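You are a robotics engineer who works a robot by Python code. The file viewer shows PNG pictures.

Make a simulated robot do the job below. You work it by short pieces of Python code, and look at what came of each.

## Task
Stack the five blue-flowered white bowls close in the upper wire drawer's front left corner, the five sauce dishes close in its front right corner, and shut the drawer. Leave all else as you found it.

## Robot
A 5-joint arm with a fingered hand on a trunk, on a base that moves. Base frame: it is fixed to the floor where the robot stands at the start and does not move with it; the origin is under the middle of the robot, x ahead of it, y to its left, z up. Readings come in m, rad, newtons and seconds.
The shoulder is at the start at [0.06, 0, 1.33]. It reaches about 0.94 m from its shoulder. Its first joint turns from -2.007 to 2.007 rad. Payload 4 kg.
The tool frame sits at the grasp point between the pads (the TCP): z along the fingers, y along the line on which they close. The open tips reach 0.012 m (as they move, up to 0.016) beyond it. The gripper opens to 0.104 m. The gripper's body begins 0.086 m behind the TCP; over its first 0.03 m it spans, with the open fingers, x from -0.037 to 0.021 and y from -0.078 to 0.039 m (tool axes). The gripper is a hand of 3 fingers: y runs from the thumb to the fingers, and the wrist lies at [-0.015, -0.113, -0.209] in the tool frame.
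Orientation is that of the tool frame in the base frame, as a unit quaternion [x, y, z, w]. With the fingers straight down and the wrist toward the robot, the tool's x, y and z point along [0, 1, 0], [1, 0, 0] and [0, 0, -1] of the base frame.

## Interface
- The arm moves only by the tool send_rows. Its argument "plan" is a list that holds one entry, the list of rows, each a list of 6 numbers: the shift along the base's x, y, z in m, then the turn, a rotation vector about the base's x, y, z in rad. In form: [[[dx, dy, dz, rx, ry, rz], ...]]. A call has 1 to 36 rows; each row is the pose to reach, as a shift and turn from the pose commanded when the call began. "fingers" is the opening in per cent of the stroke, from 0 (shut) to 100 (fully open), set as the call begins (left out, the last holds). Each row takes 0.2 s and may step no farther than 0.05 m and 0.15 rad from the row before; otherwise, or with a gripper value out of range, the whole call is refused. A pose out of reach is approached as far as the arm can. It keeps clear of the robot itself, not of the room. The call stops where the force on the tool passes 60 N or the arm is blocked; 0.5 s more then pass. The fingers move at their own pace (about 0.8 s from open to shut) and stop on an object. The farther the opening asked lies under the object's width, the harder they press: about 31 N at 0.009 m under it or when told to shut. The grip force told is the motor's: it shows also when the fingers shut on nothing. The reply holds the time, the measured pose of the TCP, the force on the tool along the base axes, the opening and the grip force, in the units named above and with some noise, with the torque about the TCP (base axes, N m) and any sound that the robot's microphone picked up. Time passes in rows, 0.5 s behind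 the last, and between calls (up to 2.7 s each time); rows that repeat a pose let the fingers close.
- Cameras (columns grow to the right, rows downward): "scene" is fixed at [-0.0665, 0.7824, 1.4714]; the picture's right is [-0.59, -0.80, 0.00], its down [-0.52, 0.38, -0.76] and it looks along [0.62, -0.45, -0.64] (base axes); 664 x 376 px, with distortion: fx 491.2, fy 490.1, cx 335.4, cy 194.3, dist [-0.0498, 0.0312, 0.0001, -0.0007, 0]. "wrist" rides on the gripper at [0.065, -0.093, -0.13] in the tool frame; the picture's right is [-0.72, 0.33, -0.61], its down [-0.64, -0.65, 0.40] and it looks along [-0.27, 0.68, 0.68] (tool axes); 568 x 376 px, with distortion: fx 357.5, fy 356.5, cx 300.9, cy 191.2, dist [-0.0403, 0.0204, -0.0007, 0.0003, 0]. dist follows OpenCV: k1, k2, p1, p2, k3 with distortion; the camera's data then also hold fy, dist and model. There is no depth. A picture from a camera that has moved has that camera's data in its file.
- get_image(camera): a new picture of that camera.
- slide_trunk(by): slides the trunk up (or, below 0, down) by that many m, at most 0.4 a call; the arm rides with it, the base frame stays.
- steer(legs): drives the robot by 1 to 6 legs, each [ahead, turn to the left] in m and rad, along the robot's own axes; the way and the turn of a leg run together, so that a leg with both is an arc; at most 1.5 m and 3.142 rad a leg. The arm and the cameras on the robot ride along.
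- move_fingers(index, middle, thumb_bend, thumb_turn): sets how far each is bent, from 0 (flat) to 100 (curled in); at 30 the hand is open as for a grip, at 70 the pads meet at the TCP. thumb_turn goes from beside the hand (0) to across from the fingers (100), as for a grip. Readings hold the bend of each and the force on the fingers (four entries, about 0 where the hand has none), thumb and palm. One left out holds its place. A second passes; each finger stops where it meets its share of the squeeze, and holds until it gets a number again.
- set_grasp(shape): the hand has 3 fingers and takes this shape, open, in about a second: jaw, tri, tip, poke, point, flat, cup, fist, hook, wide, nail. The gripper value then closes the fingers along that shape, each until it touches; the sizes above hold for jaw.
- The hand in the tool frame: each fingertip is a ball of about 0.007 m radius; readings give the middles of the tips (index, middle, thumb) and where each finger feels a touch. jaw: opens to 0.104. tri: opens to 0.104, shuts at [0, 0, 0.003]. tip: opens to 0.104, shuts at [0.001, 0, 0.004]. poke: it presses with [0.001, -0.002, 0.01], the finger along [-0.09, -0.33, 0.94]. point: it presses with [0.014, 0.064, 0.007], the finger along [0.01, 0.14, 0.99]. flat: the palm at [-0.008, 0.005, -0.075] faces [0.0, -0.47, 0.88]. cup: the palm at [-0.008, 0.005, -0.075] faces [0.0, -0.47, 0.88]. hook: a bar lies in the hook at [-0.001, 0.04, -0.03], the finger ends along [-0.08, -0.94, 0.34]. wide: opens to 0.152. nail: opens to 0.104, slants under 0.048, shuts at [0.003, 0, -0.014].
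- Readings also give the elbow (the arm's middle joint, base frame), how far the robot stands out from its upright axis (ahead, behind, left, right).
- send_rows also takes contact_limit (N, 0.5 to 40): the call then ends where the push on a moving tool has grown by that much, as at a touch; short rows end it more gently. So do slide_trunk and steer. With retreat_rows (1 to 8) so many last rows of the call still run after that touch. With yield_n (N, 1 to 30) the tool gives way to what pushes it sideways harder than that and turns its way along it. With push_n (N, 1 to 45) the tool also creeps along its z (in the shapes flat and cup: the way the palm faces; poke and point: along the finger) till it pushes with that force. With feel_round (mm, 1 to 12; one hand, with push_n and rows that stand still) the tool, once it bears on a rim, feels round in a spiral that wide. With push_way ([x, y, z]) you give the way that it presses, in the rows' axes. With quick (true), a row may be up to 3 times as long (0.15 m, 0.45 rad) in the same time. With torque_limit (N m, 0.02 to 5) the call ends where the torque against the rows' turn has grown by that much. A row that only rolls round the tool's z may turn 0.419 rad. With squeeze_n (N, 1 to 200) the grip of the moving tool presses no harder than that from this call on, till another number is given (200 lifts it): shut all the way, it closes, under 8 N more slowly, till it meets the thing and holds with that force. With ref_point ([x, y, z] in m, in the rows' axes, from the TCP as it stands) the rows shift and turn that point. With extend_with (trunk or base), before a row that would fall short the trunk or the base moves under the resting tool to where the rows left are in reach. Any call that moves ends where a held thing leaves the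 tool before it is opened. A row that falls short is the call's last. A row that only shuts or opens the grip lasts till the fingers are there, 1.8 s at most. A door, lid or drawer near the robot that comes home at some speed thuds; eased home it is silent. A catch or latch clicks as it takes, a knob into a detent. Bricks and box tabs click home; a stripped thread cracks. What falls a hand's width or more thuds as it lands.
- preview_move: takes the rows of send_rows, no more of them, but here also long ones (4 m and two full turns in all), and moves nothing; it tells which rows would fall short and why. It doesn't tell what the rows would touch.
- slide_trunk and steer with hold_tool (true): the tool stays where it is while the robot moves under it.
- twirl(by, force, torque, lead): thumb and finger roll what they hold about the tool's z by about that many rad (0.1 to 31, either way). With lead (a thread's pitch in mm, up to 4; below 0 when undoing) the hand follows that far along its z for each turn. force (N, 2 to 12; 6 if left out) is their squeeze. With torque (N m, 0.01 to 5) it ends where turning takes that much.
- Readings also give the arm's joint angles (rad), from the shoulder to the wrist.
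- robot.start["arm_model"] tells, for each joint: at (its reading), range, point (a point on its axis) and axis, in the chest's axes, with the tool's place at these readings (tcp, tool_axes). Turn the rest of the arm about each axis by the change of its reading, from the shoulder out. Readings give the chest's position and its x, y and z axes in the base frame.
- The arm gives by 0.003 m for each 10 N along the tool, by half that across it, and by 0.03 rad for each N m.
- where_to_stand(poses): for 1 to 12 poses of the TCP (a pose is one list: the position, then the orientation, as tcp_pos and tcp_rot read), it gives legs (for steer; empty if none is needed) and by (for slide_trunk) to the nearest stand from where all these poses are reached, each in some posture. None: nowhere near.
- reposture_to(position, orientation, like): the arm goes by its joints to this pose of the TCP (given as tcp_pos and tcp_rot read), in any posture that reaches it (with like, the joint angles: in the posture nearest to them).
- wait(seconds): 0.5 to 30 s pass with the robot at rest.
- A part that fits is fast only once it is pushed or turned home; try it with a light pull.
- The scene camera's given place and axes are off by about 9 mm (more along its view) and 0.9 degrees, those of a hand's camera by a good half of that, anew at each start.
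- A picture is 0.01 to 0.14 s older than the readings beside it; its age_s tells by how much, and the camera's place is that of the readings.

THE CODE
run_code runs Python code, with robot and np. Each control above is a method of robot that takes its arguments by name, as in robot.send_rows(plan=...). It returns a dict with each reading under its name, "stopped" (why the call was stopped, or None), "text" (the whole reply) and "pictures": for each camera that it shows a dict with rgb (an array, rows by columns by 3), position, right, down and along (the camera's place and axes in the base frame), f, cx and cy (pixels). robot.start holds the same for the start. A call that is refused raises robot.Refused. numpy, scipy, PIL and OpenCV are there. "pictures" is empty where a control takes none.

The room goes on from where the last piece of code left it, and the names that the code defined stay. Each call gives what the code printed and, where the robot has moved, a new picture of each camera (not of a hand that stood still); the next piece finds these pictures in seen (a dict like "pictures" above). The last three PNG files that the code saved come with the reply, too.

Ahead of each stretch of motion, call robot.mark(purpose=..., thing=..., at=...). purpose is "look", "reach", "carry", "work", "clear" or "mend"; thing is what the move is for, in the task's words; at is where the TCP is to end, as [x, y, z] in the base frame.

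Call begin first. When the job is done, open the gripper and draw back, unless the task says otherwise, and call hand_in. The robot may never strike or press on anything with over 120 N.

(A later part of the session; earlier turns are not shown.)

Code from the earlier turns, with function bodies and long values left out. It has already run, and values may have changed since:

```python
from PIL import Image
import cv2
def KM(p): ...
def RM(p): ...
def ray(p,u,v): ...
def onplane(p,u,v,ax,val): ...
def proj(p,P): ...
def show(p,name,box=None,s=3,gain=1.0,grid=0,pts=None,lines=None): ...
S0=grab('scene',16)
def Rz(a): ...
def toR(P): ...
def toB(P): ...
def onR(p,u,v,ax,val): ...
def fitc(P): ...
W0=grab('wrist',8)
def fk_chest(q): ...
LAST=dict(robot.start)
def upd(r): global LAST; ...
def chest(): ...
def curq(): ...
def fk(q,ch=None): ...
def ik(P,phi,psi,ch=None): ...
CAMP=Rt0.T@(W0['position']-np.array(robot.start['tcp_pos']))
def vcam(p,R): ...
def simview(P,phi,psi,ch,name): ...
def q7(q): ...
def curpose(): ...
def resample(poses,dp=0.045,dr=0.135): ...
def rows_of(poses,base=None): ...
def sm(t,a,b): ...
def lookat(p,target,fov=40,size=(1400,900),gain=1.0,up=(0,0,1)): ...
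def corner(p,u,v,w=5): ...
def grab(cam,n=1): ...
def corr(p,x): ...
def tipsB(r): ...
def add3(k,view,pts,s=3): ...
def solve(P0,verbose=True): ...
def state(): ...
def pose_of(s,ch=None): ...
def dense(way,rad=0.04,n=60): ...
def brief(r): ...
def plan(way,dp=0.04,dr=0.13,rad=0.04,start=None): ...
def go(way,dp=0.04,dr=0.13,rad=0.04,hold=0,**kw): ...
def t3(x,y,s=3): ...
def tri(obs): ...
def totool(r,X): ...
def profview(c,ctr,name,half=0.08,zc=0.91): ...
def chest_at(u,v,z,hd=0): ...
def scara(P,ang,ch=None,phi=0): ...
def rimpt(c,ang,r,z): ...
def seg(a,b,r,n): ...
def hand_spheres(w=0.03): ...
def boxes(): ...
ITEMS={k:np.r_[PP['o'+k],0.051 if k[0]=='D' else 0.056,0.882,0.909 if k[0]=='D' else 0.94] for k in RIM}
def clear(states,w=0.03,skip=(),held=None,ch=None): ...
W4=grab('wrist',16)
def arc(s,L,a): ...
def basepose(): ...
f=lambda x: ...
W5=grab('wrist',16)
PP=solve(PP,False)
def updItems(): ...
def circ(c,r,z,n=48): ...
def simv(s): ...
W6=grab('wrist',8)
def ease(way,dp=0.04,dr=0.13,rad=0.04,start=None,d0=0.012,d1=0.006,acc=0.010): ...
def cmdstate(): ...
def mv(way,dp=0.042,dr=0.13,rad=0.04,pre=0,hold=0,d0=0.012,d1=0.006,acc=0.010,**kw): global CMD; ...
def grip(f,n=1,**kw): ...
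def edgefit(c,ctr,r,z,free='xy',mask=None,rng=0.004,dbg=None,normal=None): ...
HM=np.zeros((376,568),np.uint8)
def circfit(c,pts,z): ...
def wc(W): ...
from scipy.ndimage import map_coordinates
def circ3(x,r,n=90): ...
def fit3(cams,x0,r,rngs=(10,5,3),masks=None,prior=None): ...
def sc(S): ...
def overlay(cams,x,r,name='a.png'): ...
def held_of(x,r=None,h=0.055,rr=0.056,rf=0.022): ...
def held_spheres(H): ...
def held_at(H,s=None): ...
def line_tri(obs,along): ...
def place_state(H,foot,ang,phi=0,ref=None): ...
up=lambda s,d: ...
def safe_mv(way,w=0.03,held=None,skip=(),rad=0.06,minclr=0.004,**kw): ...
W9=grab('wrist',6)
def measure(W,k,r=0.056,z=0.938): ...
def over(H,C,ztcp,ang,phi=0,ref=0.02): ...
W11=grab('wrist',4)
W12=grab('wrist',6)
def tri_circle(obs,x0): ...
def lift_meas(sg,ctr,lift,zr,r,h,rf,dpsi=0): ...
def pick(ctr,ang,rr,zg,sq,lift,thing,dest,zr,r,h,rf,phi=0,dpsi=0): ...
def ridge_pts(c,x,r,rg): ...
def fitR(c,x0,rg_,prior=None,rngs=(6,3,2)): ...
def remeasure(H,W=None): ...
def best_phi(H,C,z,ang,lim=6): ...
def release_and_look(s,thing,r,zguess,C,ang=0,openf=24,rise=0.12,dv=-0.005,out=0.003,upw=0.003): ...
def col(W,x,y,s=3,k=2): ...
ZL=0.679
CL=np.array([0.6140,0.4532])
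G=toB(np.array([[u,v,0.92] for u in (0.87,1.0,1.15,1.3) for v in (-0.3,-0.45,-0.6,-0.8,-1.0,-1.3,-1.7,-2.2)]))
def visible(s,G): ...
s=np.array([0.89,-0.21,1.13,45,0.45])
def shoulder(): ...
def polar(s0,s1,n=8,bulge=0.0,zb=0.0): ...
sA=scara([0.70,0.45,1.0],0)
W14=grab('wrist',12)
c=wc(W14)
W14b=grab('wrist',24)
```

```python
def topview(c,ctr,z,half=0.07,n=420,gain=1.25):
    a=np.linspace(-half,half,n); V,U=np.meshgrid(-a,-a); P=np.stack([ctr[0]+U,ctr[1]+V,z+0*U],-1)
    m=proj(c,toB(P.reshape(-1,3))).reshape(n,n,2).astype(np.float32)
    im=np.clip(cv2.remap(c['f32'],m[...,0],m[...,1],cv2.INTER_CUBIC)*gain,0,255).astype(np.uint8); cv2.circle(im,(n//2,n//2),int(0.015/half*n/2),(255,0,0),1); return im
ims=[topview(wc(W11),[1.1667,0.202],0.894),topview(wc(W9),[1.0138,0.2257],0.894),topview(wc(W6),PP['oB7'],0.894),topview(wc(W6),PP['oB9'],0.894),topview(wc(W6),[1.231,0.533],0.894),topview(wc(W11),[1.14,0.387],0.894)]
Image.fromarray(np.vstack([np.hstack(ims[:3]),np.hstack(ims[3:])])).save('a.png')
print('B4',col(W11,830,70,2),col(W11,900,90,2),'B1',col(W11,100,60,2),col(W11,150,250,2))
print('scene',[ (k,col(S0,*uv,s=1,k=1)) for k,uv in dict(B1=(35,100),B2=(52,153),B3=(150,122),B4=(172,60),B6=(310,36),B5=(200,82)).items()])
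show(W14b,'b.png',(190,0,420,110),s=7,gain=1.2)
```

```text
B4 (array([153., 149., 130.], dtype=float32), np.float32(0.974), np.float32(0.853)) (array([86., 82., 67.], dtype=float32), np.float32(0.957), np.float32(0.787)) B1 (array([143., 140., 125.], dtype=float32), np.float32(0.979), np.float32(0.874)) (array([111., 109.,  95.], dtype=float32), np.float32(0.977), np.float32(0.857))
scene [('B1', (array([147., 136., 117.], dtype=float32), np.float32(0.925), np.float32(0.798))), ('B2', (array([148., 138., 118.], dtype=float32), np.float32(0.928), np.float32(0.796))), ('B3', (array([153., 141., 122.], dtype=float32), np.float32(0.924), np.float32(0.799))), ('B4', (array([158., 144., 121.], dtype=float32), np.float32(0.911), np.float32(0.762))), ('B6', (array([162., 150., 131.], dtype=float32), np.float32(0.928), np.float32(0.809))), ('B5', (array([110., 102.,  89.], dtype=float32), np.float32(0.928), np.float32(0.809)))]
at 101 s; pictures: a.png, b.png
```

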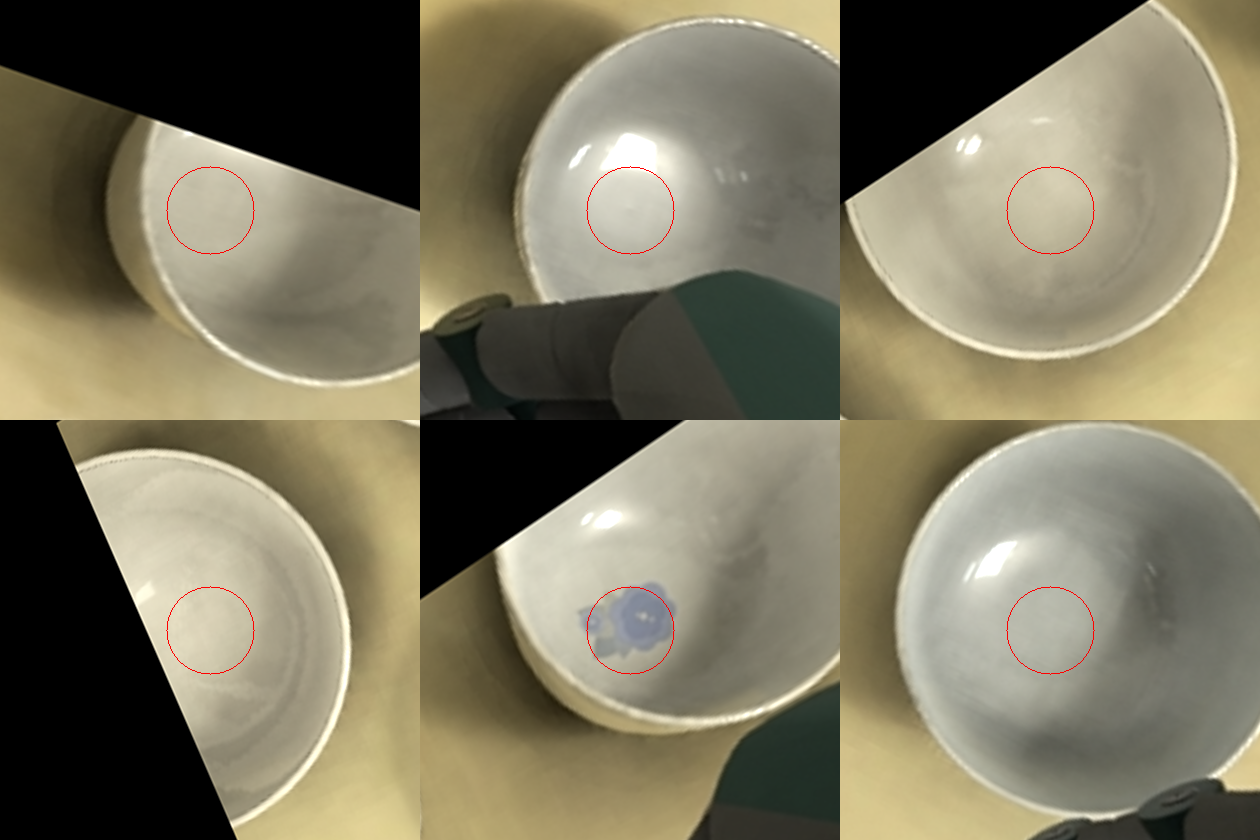

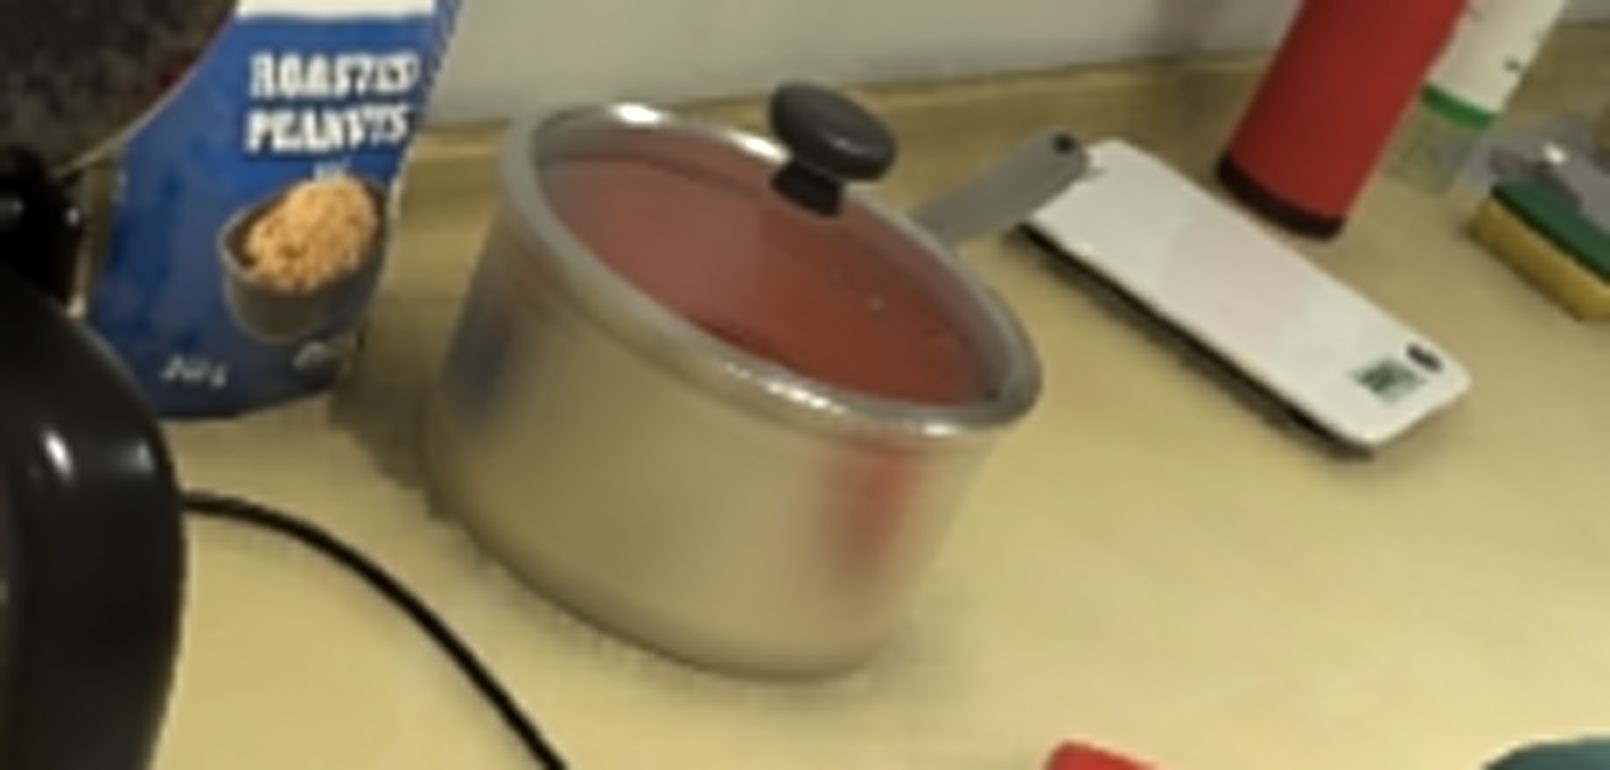

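```python
ITEMS['kettle']=np.array([1.215,-0.375,0.10,0.882,1.13]); ITEMS['tea']=np.array([1.31,-0.24,0.07,0.882,0.97]); ITEMS['strip']=np.array([0.95,-0.45,0.12,0.882,0.93])
ang=-80
robot.mark(purpose='reach',thing='blue-flowered white bowl',at=[float(v) for v in toB(rimpt(PP['oB6'],ang,0.0515,0.931))])
safe_mv([scara(rimpt(PP['oB6'],ang,0.0515,1.02),ang)])
W15=grab('wrist',6); ctr=measure(W15,'B6')
print(fitR(wc(W15),np.r_[ctr,0.938,0,0],0.0535,rngs=(3,2)))
show(W15,'a.png',None,s=2,gain=1.2,pts=proj(wc(W15),circ(ctr,0.056,0.938)))
clear([scara(rimpt(ctr,ang,0.0515,0.931),ang)],skip=('B6',))
```

```text
stop: None | st [ 1.0188 -0.1889  1.0196  0.3204  0.677 ] F [0.5, -0.3, -0.1] T [-0.04, -0.01, -0.01] w 0.0308 grip 0.0 ff [0.0, 0.0, 0.1, 0.1, 0.1, 0.0] t 103.8
B6 (array([ 1.0074, -0.1372,  0.0558]), np.float64(4.1492533037514046e-05), 72) was [ 1.0092 -0.1374]
(array([ 1.0074, -0.1371,  0.9374,  0.0038,  0.0038]), np.float64(0.013792834418047687), 91)
  clr counter 0.0249 [ 1.0163 -0.1879  0.931   0.      0.6755] (0,)
at 104 s; pictures: scene, wrist, a.png
```

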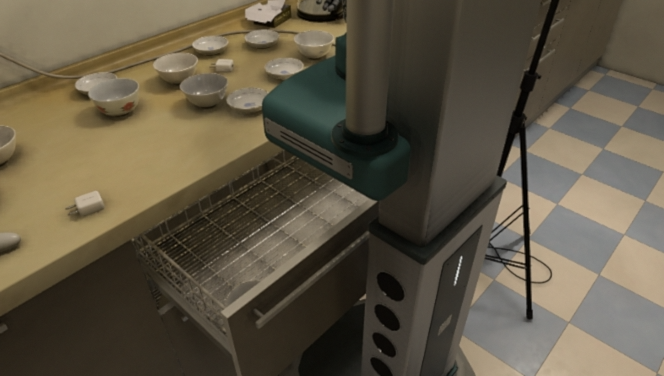

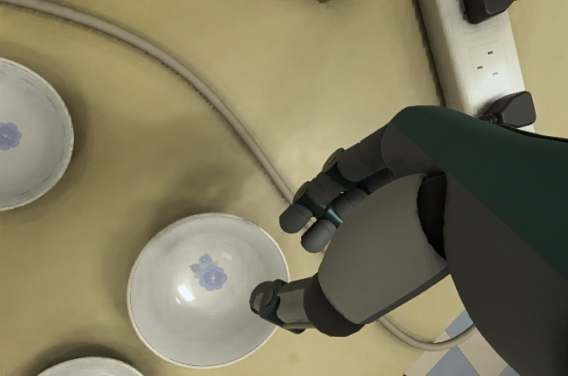

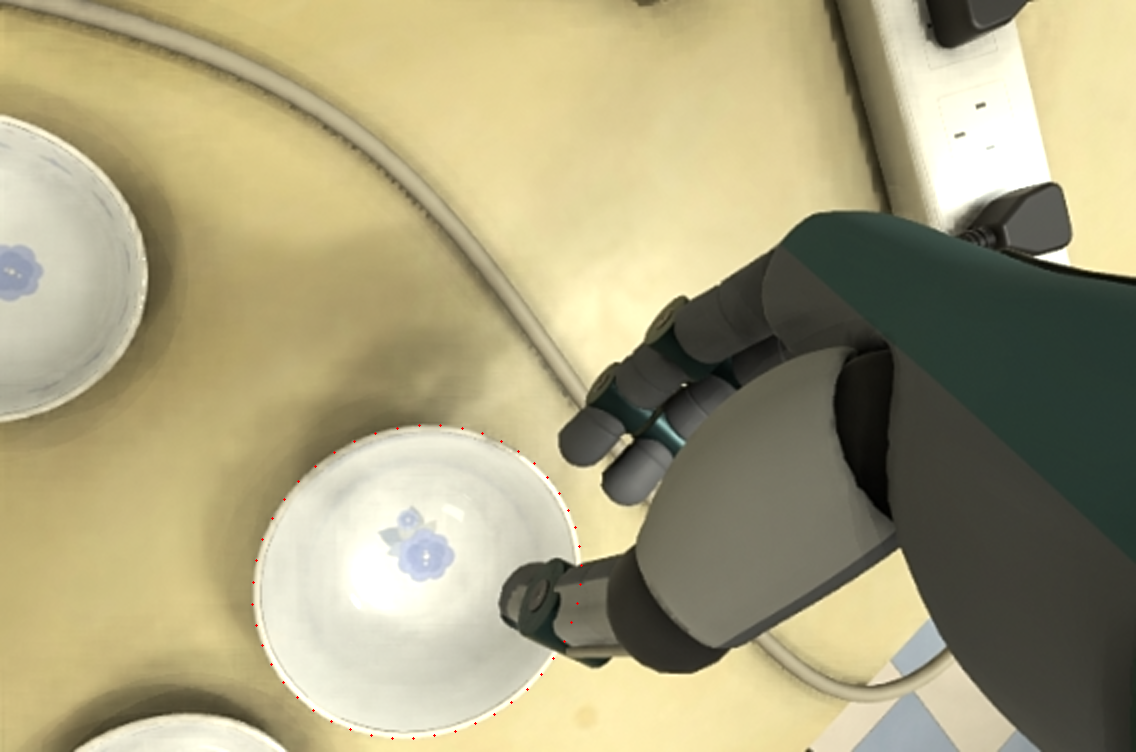

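```python
def lift_meas(sg,ctr,lift,zr,r,h,rf,dpsi=0):
    s1=sg+np.r_[lift,0,dpsi]
    mv([up(sg,0.04),s1],dp=0.028,d0=0.006,rad=0.02)
    p0,R0=pose_of(sg)[:2]; ct=(toB(np.r_[ctr[:2],zr+0.001])-p0)@R0
    return remeasure(dict(c=ct,n=np.array([0,0,1.])@R0,h=h,r=r,rf=rf))
HB=pick(ctr,ang,0.051,0.9305,23,[-0.025,0.015,0.078],'blue-flowered white bowl',[0.667,0.454,0.70],0.938,0.056,0.055,0.022); print(HB)
```

```text
stop: None | st [ 1.0161 -0.188   0.9309  0.2631  0.677 ] F [-0.3, 0.6, -0.3] T [0.03, -0.02, -0.01] w 0.0308 grip 0.2 ff [0.1, 0.1, 0.0, 0.0, 0.0, 0.0] t 105.5
stop: None | st [ 1.0162 -0.1883  0.9307  0.1485  0.677 ] F [0.5, 0.9, 0.3] T [-0.09, -0.01, 0.02] w 0.0 grip 16.5 ff [8.9, 5.5, 0.0, 0.0, 14.8, 0.0] t 107.4
   > mean force: [0.1, -0.16, 0.08]
   > touch: [[0.0065, -0.0004, 0.0047], [-0.0106, -0.0007, 0.0051], [-0.0001, -0.0044, 0.0016]]
[[0.0074, 0.005, 0.0036], [-0.0109, 0.0041, 0.004], [0.0012, -0.0089, 0.0029]]
stop: None | st [ 0.9918 -0.1714  1.0083  0.034   0.679 ] F [1.0, -0.5, -1.7] T [-0.07, -0.01, 0.01] w 0.0 grip 22.8 ff [14.4, 7.0, 0.0, 0.0, 20.7, 0.1] t 109.1
   > touch: [[0.0051, 0.0004, 0.0043], [-0.0094, -0.0026, 0.0048], [-0.0002, -0.004, 0.0013]]
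held was [ 0.9837 -0.121   1.0166] [-0.0734 -0.1048] edge [ 0.9851 -0.1208  1.0138] [-1.0502 -1.7048] 0.20447479223648696 37
ridge [ 0.9879 -0.12    1.0168] [0.8469 3.5284] 0.16545810565111108 41 rel [-0.0039  0.0514  0.0085]
{'c': array([ 0.0044, -0.0462,  0.0241]), 'n': array([ 0.0598, -0.58  , -0.8124]), 'h': 0.055, 'r': 0.056, 'rf': 0.022}
at 109 s; pictures: scene, wrist, a.png
```

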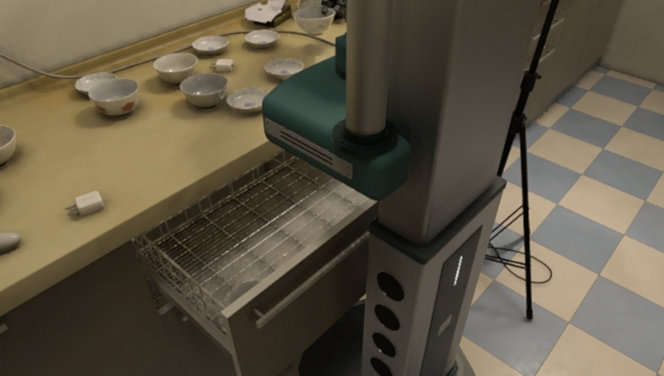

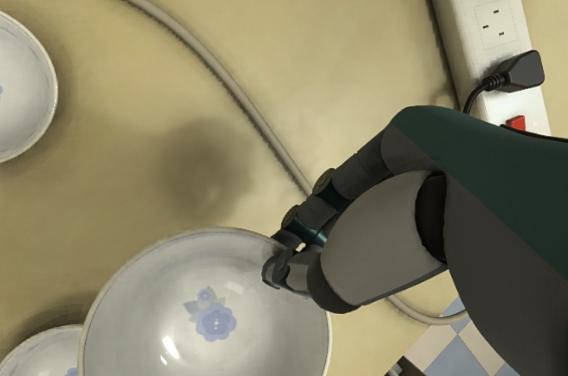

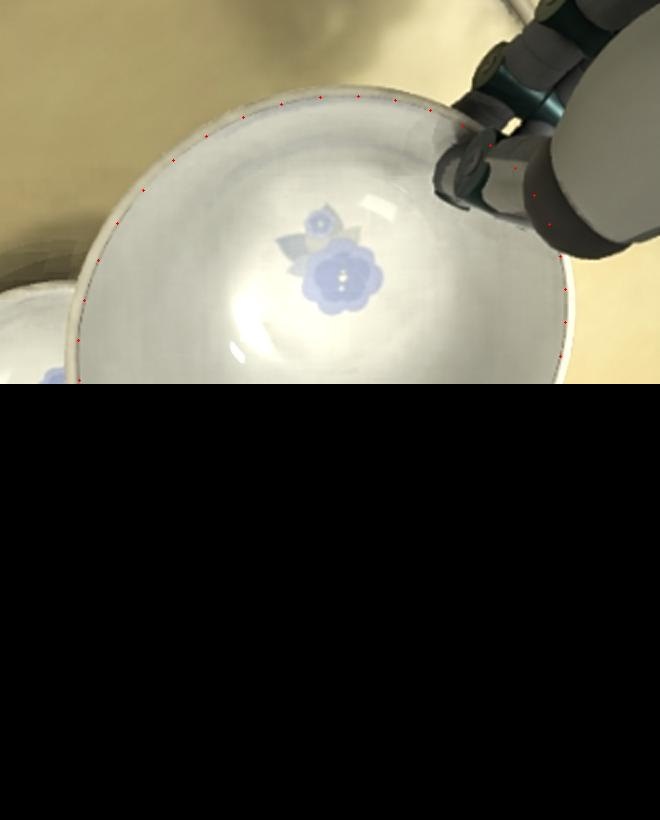

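```python
ITEMS.pop('B6',None)
s=over(HB,CL,ZL+0.064,0); sA=scara([0.69,0.445,1.0],0)
way=polar(cmdstate(),sA)+[up(s,0.06)+[0.005,-0.004,0,0,0],s]
safe_mv(way,w=0,held=held_spheres(HB))
HB=remeasure(HB); print(HB)
```

```text
clr B5 0.0167 [0.9916 0.22   1.0048 0.     0.7865] (108,)
  clr stackL 0.017 [0.6659 0.45   0.744  0.     1.0039] (108,)
  clr panel 0.0171 [0.6659 0.45   0.744  0.     1.0039] (44,)
  clr railL 0.0178 [0.6659 0.45   0.744  0.     1.0039] (62,)
  clr counter 0.0339 [0.6748 0.4459 0.8433 0.     0.9882] (23,)
stop: None | st [0.6655 0.4499 0.7428 0.2058 1.005 ] F [-1.1, -0.5, -1.6] T [0.06, -0.1, 0.0] w 0.0 grip 23.3 ff [11.8, 9.4, 0.0, 0.0, 21.7, 0.0] t 115.4
   > touch: [[0.0079, -0.0013, 0.0033], [-0.012, -0.0005, 0.0051], [-0.001, -0.0034, 0.0015]]
held was [0.6141 0.4543 0.7513] [-3.3447  1.4119] edge [0.6129 0.4537 0.7505] [ -3.8337 -13.9143] 0.5177298084395309 14
ridge [0.615  0.452  0.7532] [  3.2756 -14.7632] 0.5479647090700539 39 rel [-0.0504  0.0021  0.0104]
{'c': array([ 0.0022, -0.0466,  0.022 ]), 'n': array([-0.055 , -0.7838, -0.6186]), 'h': 0.055, 'r': 0.056, 'rf': 0.022}
at 115 s; pictures: scene, wrist, a.png
```

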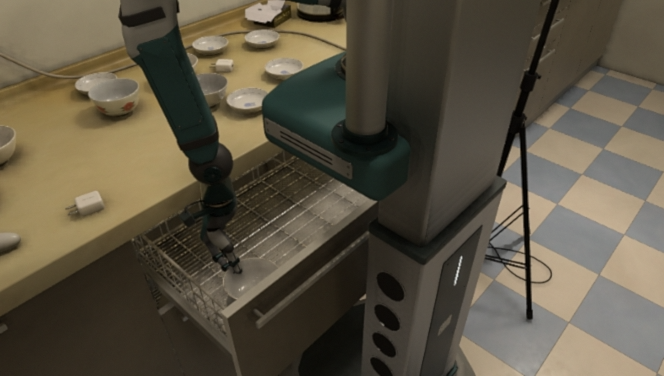

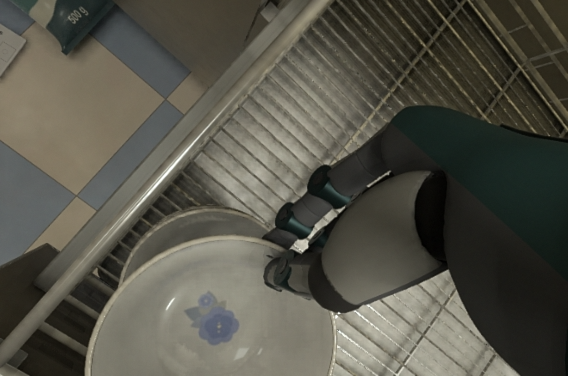

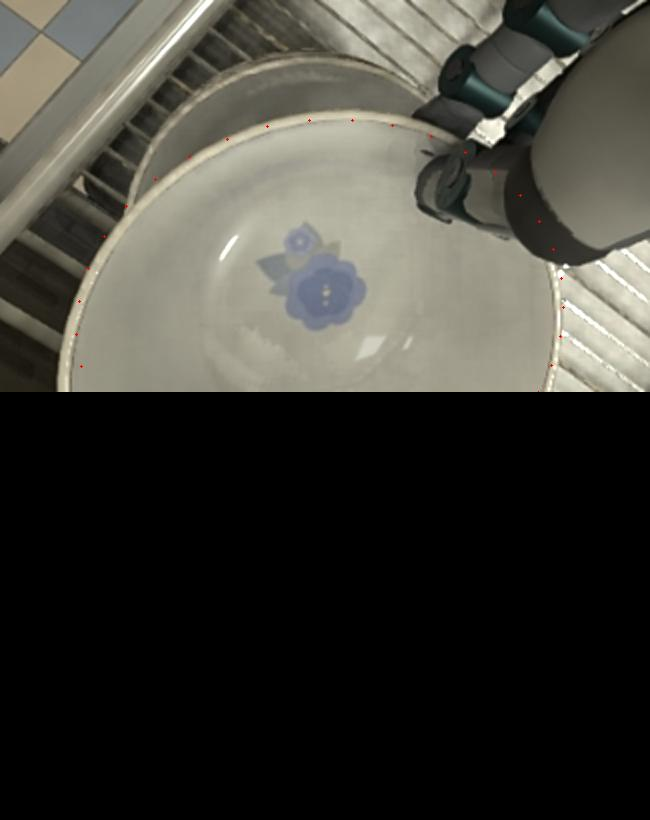

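```python
def ridge_score(c,x,r):
    U=proj(c,toB(circ3(x,r,200)[0])); T=np.roll(U,-1,0)-np.roll(U,1,0); N=np.c_[T[:,1],-T[:,0]]; N/=np.linalg.norm(N,axis=1)[:,None]
    if np.mean(((U-U.mean(0))*N).sum(1))<0: N=-N
    ok=(U[:,0]>4)&(U[:,0]<563)&(U[:,1]>4)&(U[:,1]<371); U=U[ok];N=N[ok]; m=HM[U[:,1].astype(int),U[:,0].astype(int)]==0; U=U[m];N=N[m]
    g=c['f32'][...,2]; f=lambda o: map_coordinates(g,(U+o*N)[:,::-1].T,order=1)
    d=np.minimum(f(-1.6),f(2.0))-f(0); return np.clip(d,-4,8).mean()
def remeasure(H,W=None,seed=0):
    global WH
    W=W or grab('wrist',6); WH=W; c,n=held_at(H); x0=np.r_[c,-n[1],n[0]]; pr=lambda x:(x[3:]-x0[3:])/0.15
    rs=np.random.RandomState(seed); out=[]; cam=wc(W); r=H['r']-0.0025
    for i in range(14):
        xi=x0+(rs.randn(5)*[.003,.003,.002,.03,.03] if i else 0)
        try: x,e,nn=fitR(cam,xi,r,pr,rngs=(9,5,3,2))
        except Exception: continue
        out.append((ridge_score(cam,x,r),x,e,nn))
    out.sort(key=lambda t:-t[0]); s_,x,e,nn=out[0]
    print('held was',c,np.degrees(x0[3:]),'now',x[:3],np.degrees(x[3:]),'score',round(s_,2),e,nn,'rel',x[:3]-state()[:3])
    overlay([cam],x,r)
    return held_of(x,h=H['h'],rr=H['r'],rf=H['rf'])
HB0=dict(HB); HB0['n']=np.array([0,-0.58,-0.8146]); HB0['c']=np.array([0,-0.0462,0.0235])
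HB=remeasure(HB0); print(HB)
```

```text
held was [0.6144 0.4499 0.7518] [0.0836 1.4878] now [0.6123 0.4484 0.7534] [0.6285 2.7793] score 5.9 0.04172850352888264 52 rel [-0.0532 -0.0015  0.0106]
{'c': array([-0.0015, -0.0489,  0.0235]), 'n': array([-0.0095, -0.5615, -0.8274]), 'h': 0.055, 'r': 0.056, 'rf': 0.022}
at 115 s; pictures: a.png
```

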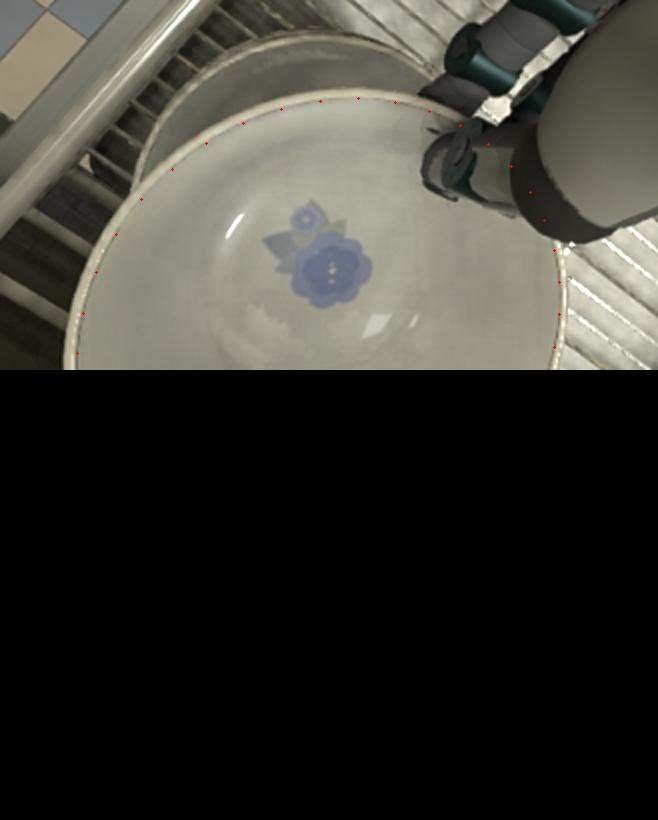

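```python
s=over(HB,CL+[0.001,0],0.701,0); print(s)
way=[up(s,0.032),s]
r=mv(way,dp=0.005,d0=0.005,d1=0.003,contact_limit=2.5,rad=0.005)
x,W16=release_and_look(cmdstate(),'blue-flowered white bowl',0.056,ZL+0.014,CL)
```

```text
[0.6692 0.4546 0.701  0.     1.0014]
stop: None | st [0.669  0.456  0.701  0.1485 1.005 ] F [0.6, 0.0, -2.4] T [0.03, -0.06, 0.0] w 0.0 grip 22.8 ff [16.9, 10.2, 0.0, 0.0, 21.8, 0.0] t 117.9
   > touch: [[0.0028, -0.0016, 0.0041], [-0.0073, 0.0006, 0.0051], [-0.0017, -0.0041, 0.0007]]
stop: None | st [0.6708 0.4547 0.7028 0.2631 1.007 ] F [0.2, 0.4, -0.5] T [-0.01, 0.02, 0.05] w 0.0257 grip 0.0 ff [0.1, 0.0, 0.0, 0.0, 0.0, 0.0] t 118.9
stop: None | st [0.6743 0.4509 0.8231 0.5496 0.981 ] F [-0.9, 1.1, 0.8] T [-0.01, 0.0, 0.01] w 0.0334 grip 0.1 ff [0.1, 0.0, 0.1, 0.1, 0.0, 0.1] t 120.7
top rim [0.6153 0.4531 0.6913] tilt [-0.2966 -5.4332] 0.13721892630051577 79
ridge [0.6152 0.453  0.6909] tilt [ 0.1019 -5.3596] 0.036574252229343684 115
at 121 s; pictures: scene, wrist, a.png, b.png
```

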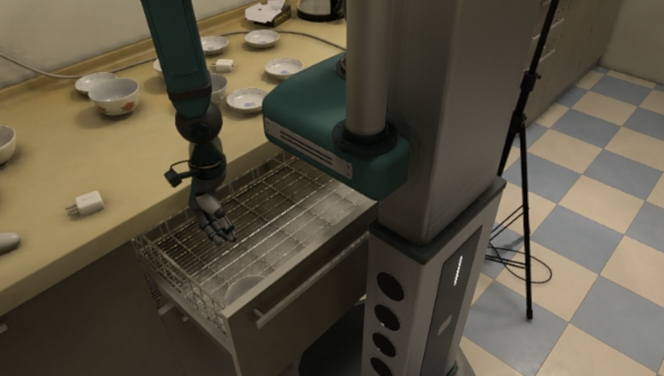

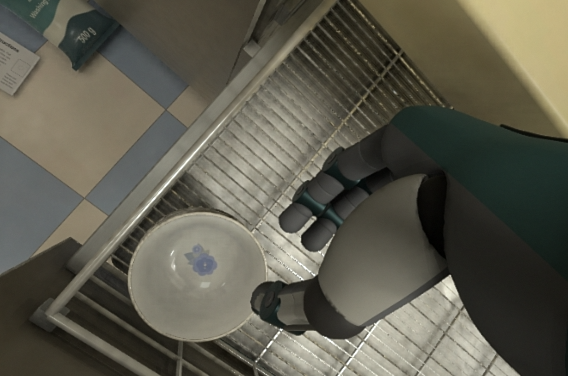

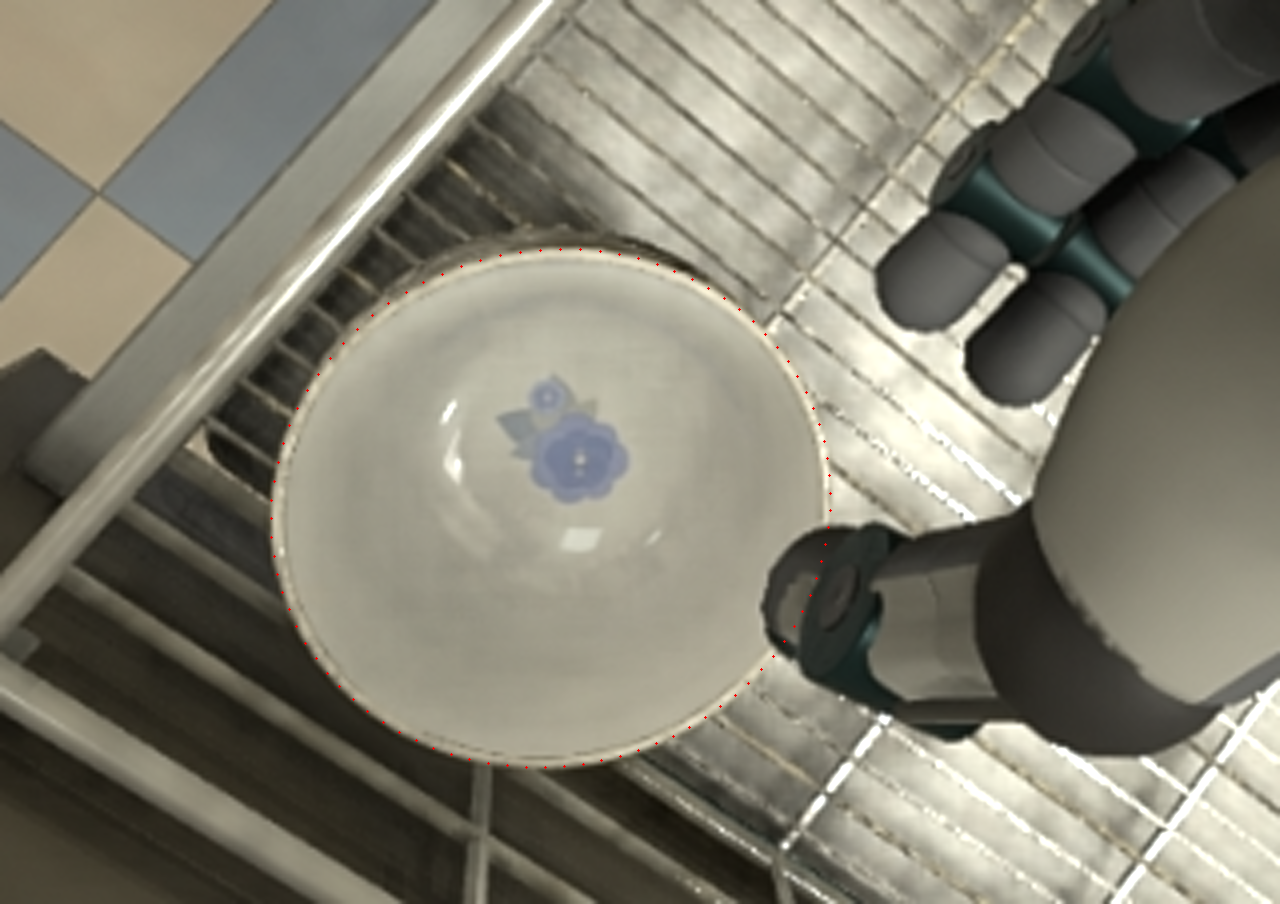

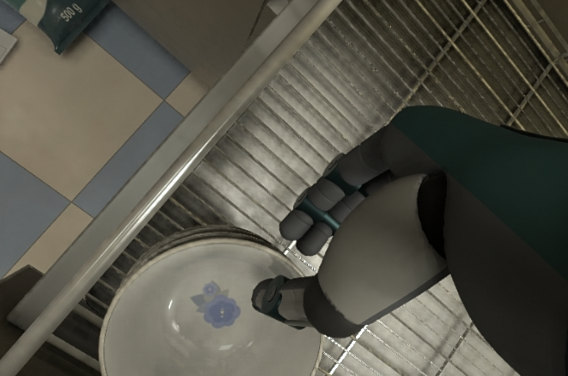

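```python
ZL=0.691; CL=np.array([0.615,0.453]); ITEMS['stackL']=np.r_[CL,0.056,0.596,ZL+0.005]
G2=toB(np.array([[u,v,0.63] for u in (0.60,0.66) for v in (-0.14,-0.05,0.05,0.15,0.25,0.33)]))
def minclear(s,w=0.03):
    import io,contextlib
    b=io.StringIO()
    with contextlib.redirect_stdout(b): clear([s],w=w)
    t=b.getvalue().split(); return float(t[2]) if t else 0.05
def losfree(s,G):
    p,R,q,ok,_=pose_of(s); o=p+R@CAMP; T=np.linspace(0,1,60)[:,None,None]; X=o+(G[None]-o)*T; XR=toR(X); c,A=chest(); Xc=(X-c)@A
    ins=lambda X,lo,hi: np.all((X>lo)&(X<hi),-1)
    return ~(ins(XR,*boxes()['counter'])|ins(Xc,[-0.2,-0.2,-0.18],[0.13,0.2,-0.07])).any(0)
out=[]; s0=cmdstate()
for P in ([0.68,0.45,0.88],[0.68,0.45,0.95],[0.72,0.47,1.0],[0.68,0.40,0.92]):
  for phi in range(-45,21,10):
    for psi in np.arange(-0.6,3.0,0.2):
        s=np.r_[P,phi,psi]; v=visible(s,G2)
        if v is not None:
            n=(v&losfree(s,G2)).sum()
            if n>=8: out.append((n,abs(phi)/57+abs(psi-s0[4]),s))
out.sort(key=lambda t:(-t[0],t[1]))
for n,d,s in out[:14]: print(n,round(d,2),s,minclear(s))
G3=toB(np.array([[0.885,1.02,0.894]]))
for P in ([0.80,0.85,1.12],[0.82,0.88,1.1],[0.78,0.8,1.2]):
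  for phi in (0,15,30):
    for psi in (0,0.5,1.0):
        s=np.r_[P,phi,psi]; v=visible(s,G3)
        if v is not None and v[0]:
            p,R=pose_of(s)[:2]; d=toR(p+R@CAMP)-[0.885,1.02,0.894]; print(s,'angle',np.degrees(np.arctan2(np.hypot(d[0],d[1]),d[2])).round(1))
```

```text
12 1.41 [  0.68   0.45   0.95 -45.     1.6 ] 0.05
12 1.41 [  0.72   0.47   1.   -45.     1.6 ] 0.05
12 1.41 [  0.68   0.4    0.92 -45.     1.6 ] 0.05
12 1.44 [  0.68   0.4    0.92 -35.     1.8 ] 0.05
12 1.61 [  0.68   0.45   0.88 -45.     1.8 ] 0.0383
12 1.61 [  0.68   0.45   0.95 -45.     1.8 ] 0.05
12 1.61 [  0.72   0.47   1.   -45.     1.8 ] 0.05
12 1.61 [  0.68   0.4    0.92 -45.     1.8 ] 0.05
12 1.64 [  0.68   0.45   0.95 -35.     2.  ] 0.05
12 1.64 [  0.72   0.47   1.   -35.     2.  ] 0.05
12 1.64 [  0.68   0.4    0.92 -35.     2.  ] 0.05
12 1.66 [  0.68   0.45   0.95 -25.     2.2 ] 0.05
12 1.66 [  0.72   0.47   1.   -25.     2.2 ] 0.05
12 1.66 [  0.68   0.4    0.92 -25.     2.2 ] 0.05
[ 0.8   0.85  1.12 15.    0.5 ] angle 28.0
[ 0.8   0.85  1.12 15.    1.  ] angle 24.6
[ 0.8   0.85  1.12 30.    0.  ] angle 37.0
[ 0.8   0.85  1.12 30.    0.5 ] angle 33.0
[ 0.8   0.85  1.12 30.    1.  ] angle 29.7
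[ 0.82  0.88  1.1  30.    0.  ] angle 34.7
[ 0.82  0.88  1.1  30.    0.5 ] angle 30.3
[ 0.82  0.88  1.1  30.    1.  ] angle 26.8
[ 0.78  0.8   1.2  15.    0.  ] angle 32.2
[ 0.78  0.8   1.2  15.    0.5 ] angle 28.8
[ 0.78  0.8   1.2  15.    1.  ] angle 26.1
[ 0.78  0.8   1.2  30.    0.  ] angle 36.3
[ 0.78  0.8   1.2  30.    0.5 ] angle 33.0
[ 0.78  0.8   1.2  30.    1.  ] angle 30.4
at 121 s; pictures: none, as the robot has not moved
```

```python
print('red2',col(W5,865,770),col(W5,900,800),'RED',col(W12,800,330),col(W12,720,150),col(W4,210,170))
s=np.array([0.69,0.43,0.97,-35,1.9]); print(visible(s,G2)&losfree(s,G2))
robot.mark(purpose='look',thing='fifth blue-flowered white bowl',at=[float(v) for v in toB(s[:3])])
safe_mv([scara([0.68,0.445,0.92],0),s])
W17=grab('wrist',10); L17r=LAST
show(W17,'a.png',None,s=3,gain=1.3,grid=20)
```

```text
red2 (array([138., 140., 130.], dtype=float32), np.float32(1.016), np.float32(0.941)) (array([148., 150., 140.], dtype=float32), np.float32(1.014), np.float32(0.946)) RED (array([182., 183., 172.], dtype=float32), np.float32(1.004), np.float32(0.945)) (array([121., 122., 112.], dtype=float32), np.float32(1.009), np.float32(0.926)) (array([155., 156., 145.], dtype=float32), np.float32(1.006), np.float32(0.935))
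[ True  True  True  True  True  True  True  True  True  True  True  True]
  clr counter 0.0322 [0.676  0.4488 0.8403 0.     0.9721] (23,)
stop: None | st [  0.6889   0.4313   0.9709 -34.9165   1.906 ] F [-0.1, -0.4, -0.6] T [0.0, 0.0, -0.01] w 0.0334 grip 0.1 ff [0.0, 0.0, 0.1, 0.0, 0.0, 0.0] t 123.7
at 124 s; pictures: scene, wrist, a.png
```

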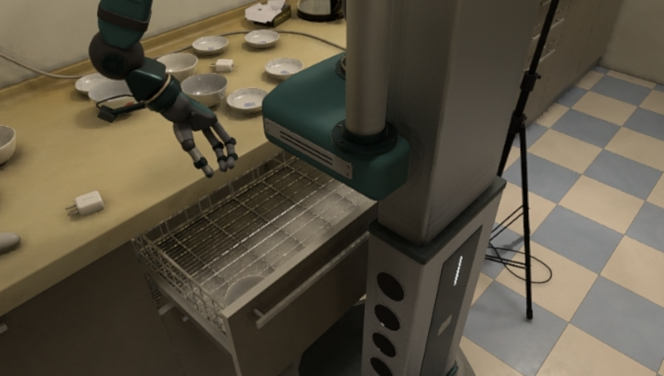

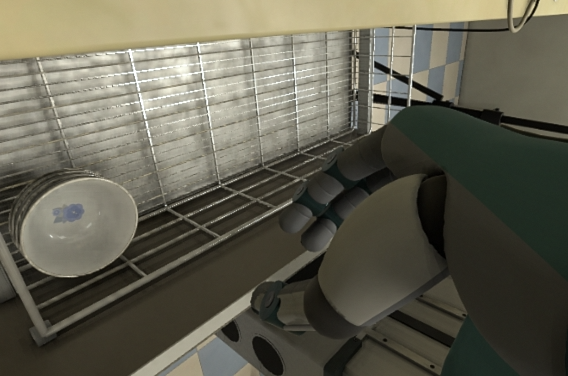

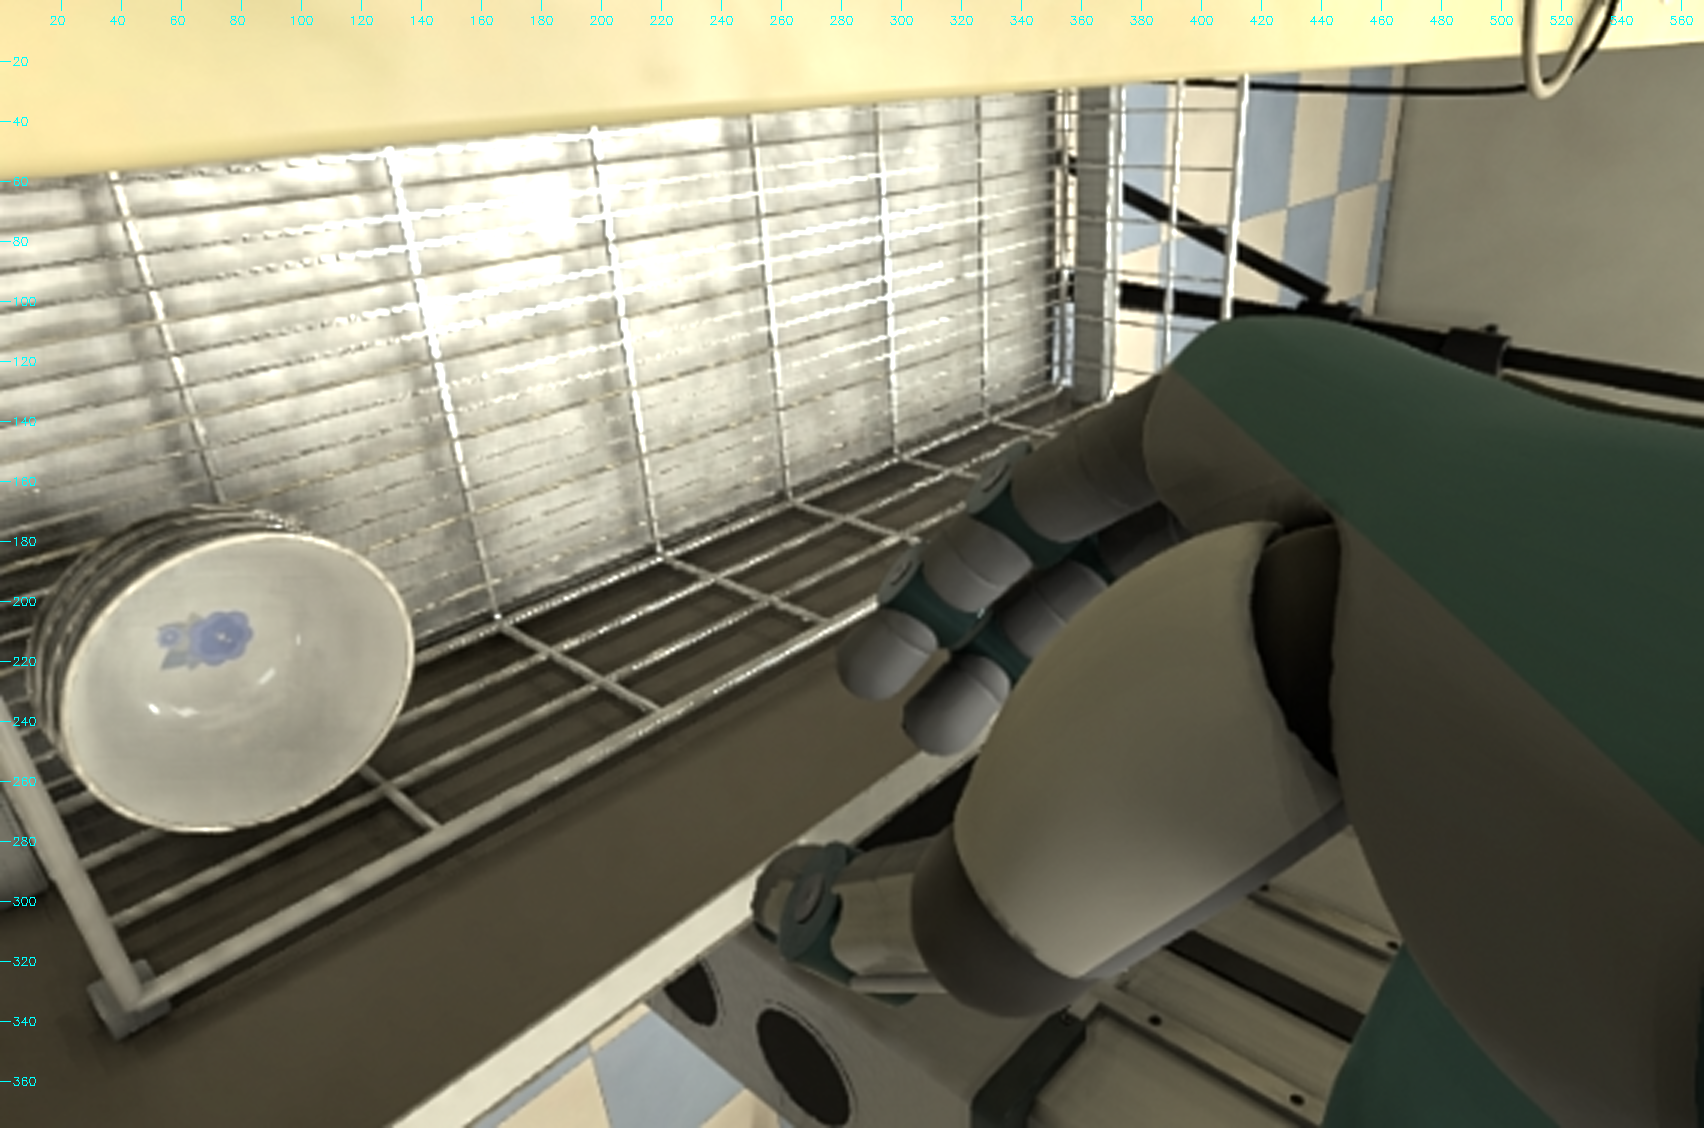

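```python
ITEMS['B10']=np.array([0.885,1.02,0.056,0.882,0.94]); ITEMS['red2']=np.array([1.05,1.0,0.056,0.882,0.945]); ITEMS['ctrl']=np.array([0.89,0.8,0.07,0.882,0.95])
G4=toB(np.array([[0.885,1.02,0.894],[1.05,1.0,0.894],[1.16,0.777,0.894],[0.97,0.9,0.89],[1.1,0.88,0.89],[0.95,1.08,0.89],[1.3,0.8,0.89]]))
out=[]
for phi in (10,20,30):
    for psi in np.arange(0.2,2.6,0.2):
        s=np.r_[0.82,0.85,1.15,phi,psi]; v=visible(s,G4)
        if v is not None and v[0]: out.append((v.sum(),s,v))
out.sort(key=lambda t:-t[0]); 
for o in out[:6]: print(o)
s=out[0][1]
robot.mark(purpose='look',thing='fifth blue-flowered white bowl',at=[float(v) for v in toB(s[:3])])
safe_mv([s])
W18=grab('wrist',10)
show(W18,'a.png',None,s=3,gain=1.2,grid=20)
```

```text
(np.int64(7), array([ 0.82,  0.85,  1.15, 20.  ,  1.2 ]), array([ True,  True,  True,  True,  True,  True,  True]))
(np.int64(6), array([ 0.82,  0.85,  1.15, 10.  ,  1.2 ]), array([ True,  True,  True,  True,  True,  True, False]))
(np.int64(6), array([ 0.82,  0.85,  1.15, 10.  ,  1.4 ]), array([ True,  True,  True,  True,  True,  True, False]))
(np.int64(6), array([ 0.82,  0.85,  1.15, 20.  ,  1.4 ]), array([ True,  True,  True,  True,  True,  True, False]))
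(np.int64(6), array([ 0.82,  0.85,  1.15, 20.  ,  1.6 ]), array([ True,  True,  True,  True,  True,  True, False]))
(np.int64(6), array([ 0.82,  0.85,  1.15, 30.  ,  1.6 ]), array([ True,  True,  True,  True,  True,  True, False]))
stop: None | st [ 0.8192  0.8509  1.1492 20.3167  1.203 ] F [0.6, 0.3, 0.1] T [-0.02, 0.0, -0.02] w 0.0334 grip 0.0 ff [0.1, 0.0, 0.0, 0.0, 0.0, 0.1] t 127.3
at 127 s; pictures: scene, wrist, a.png
```

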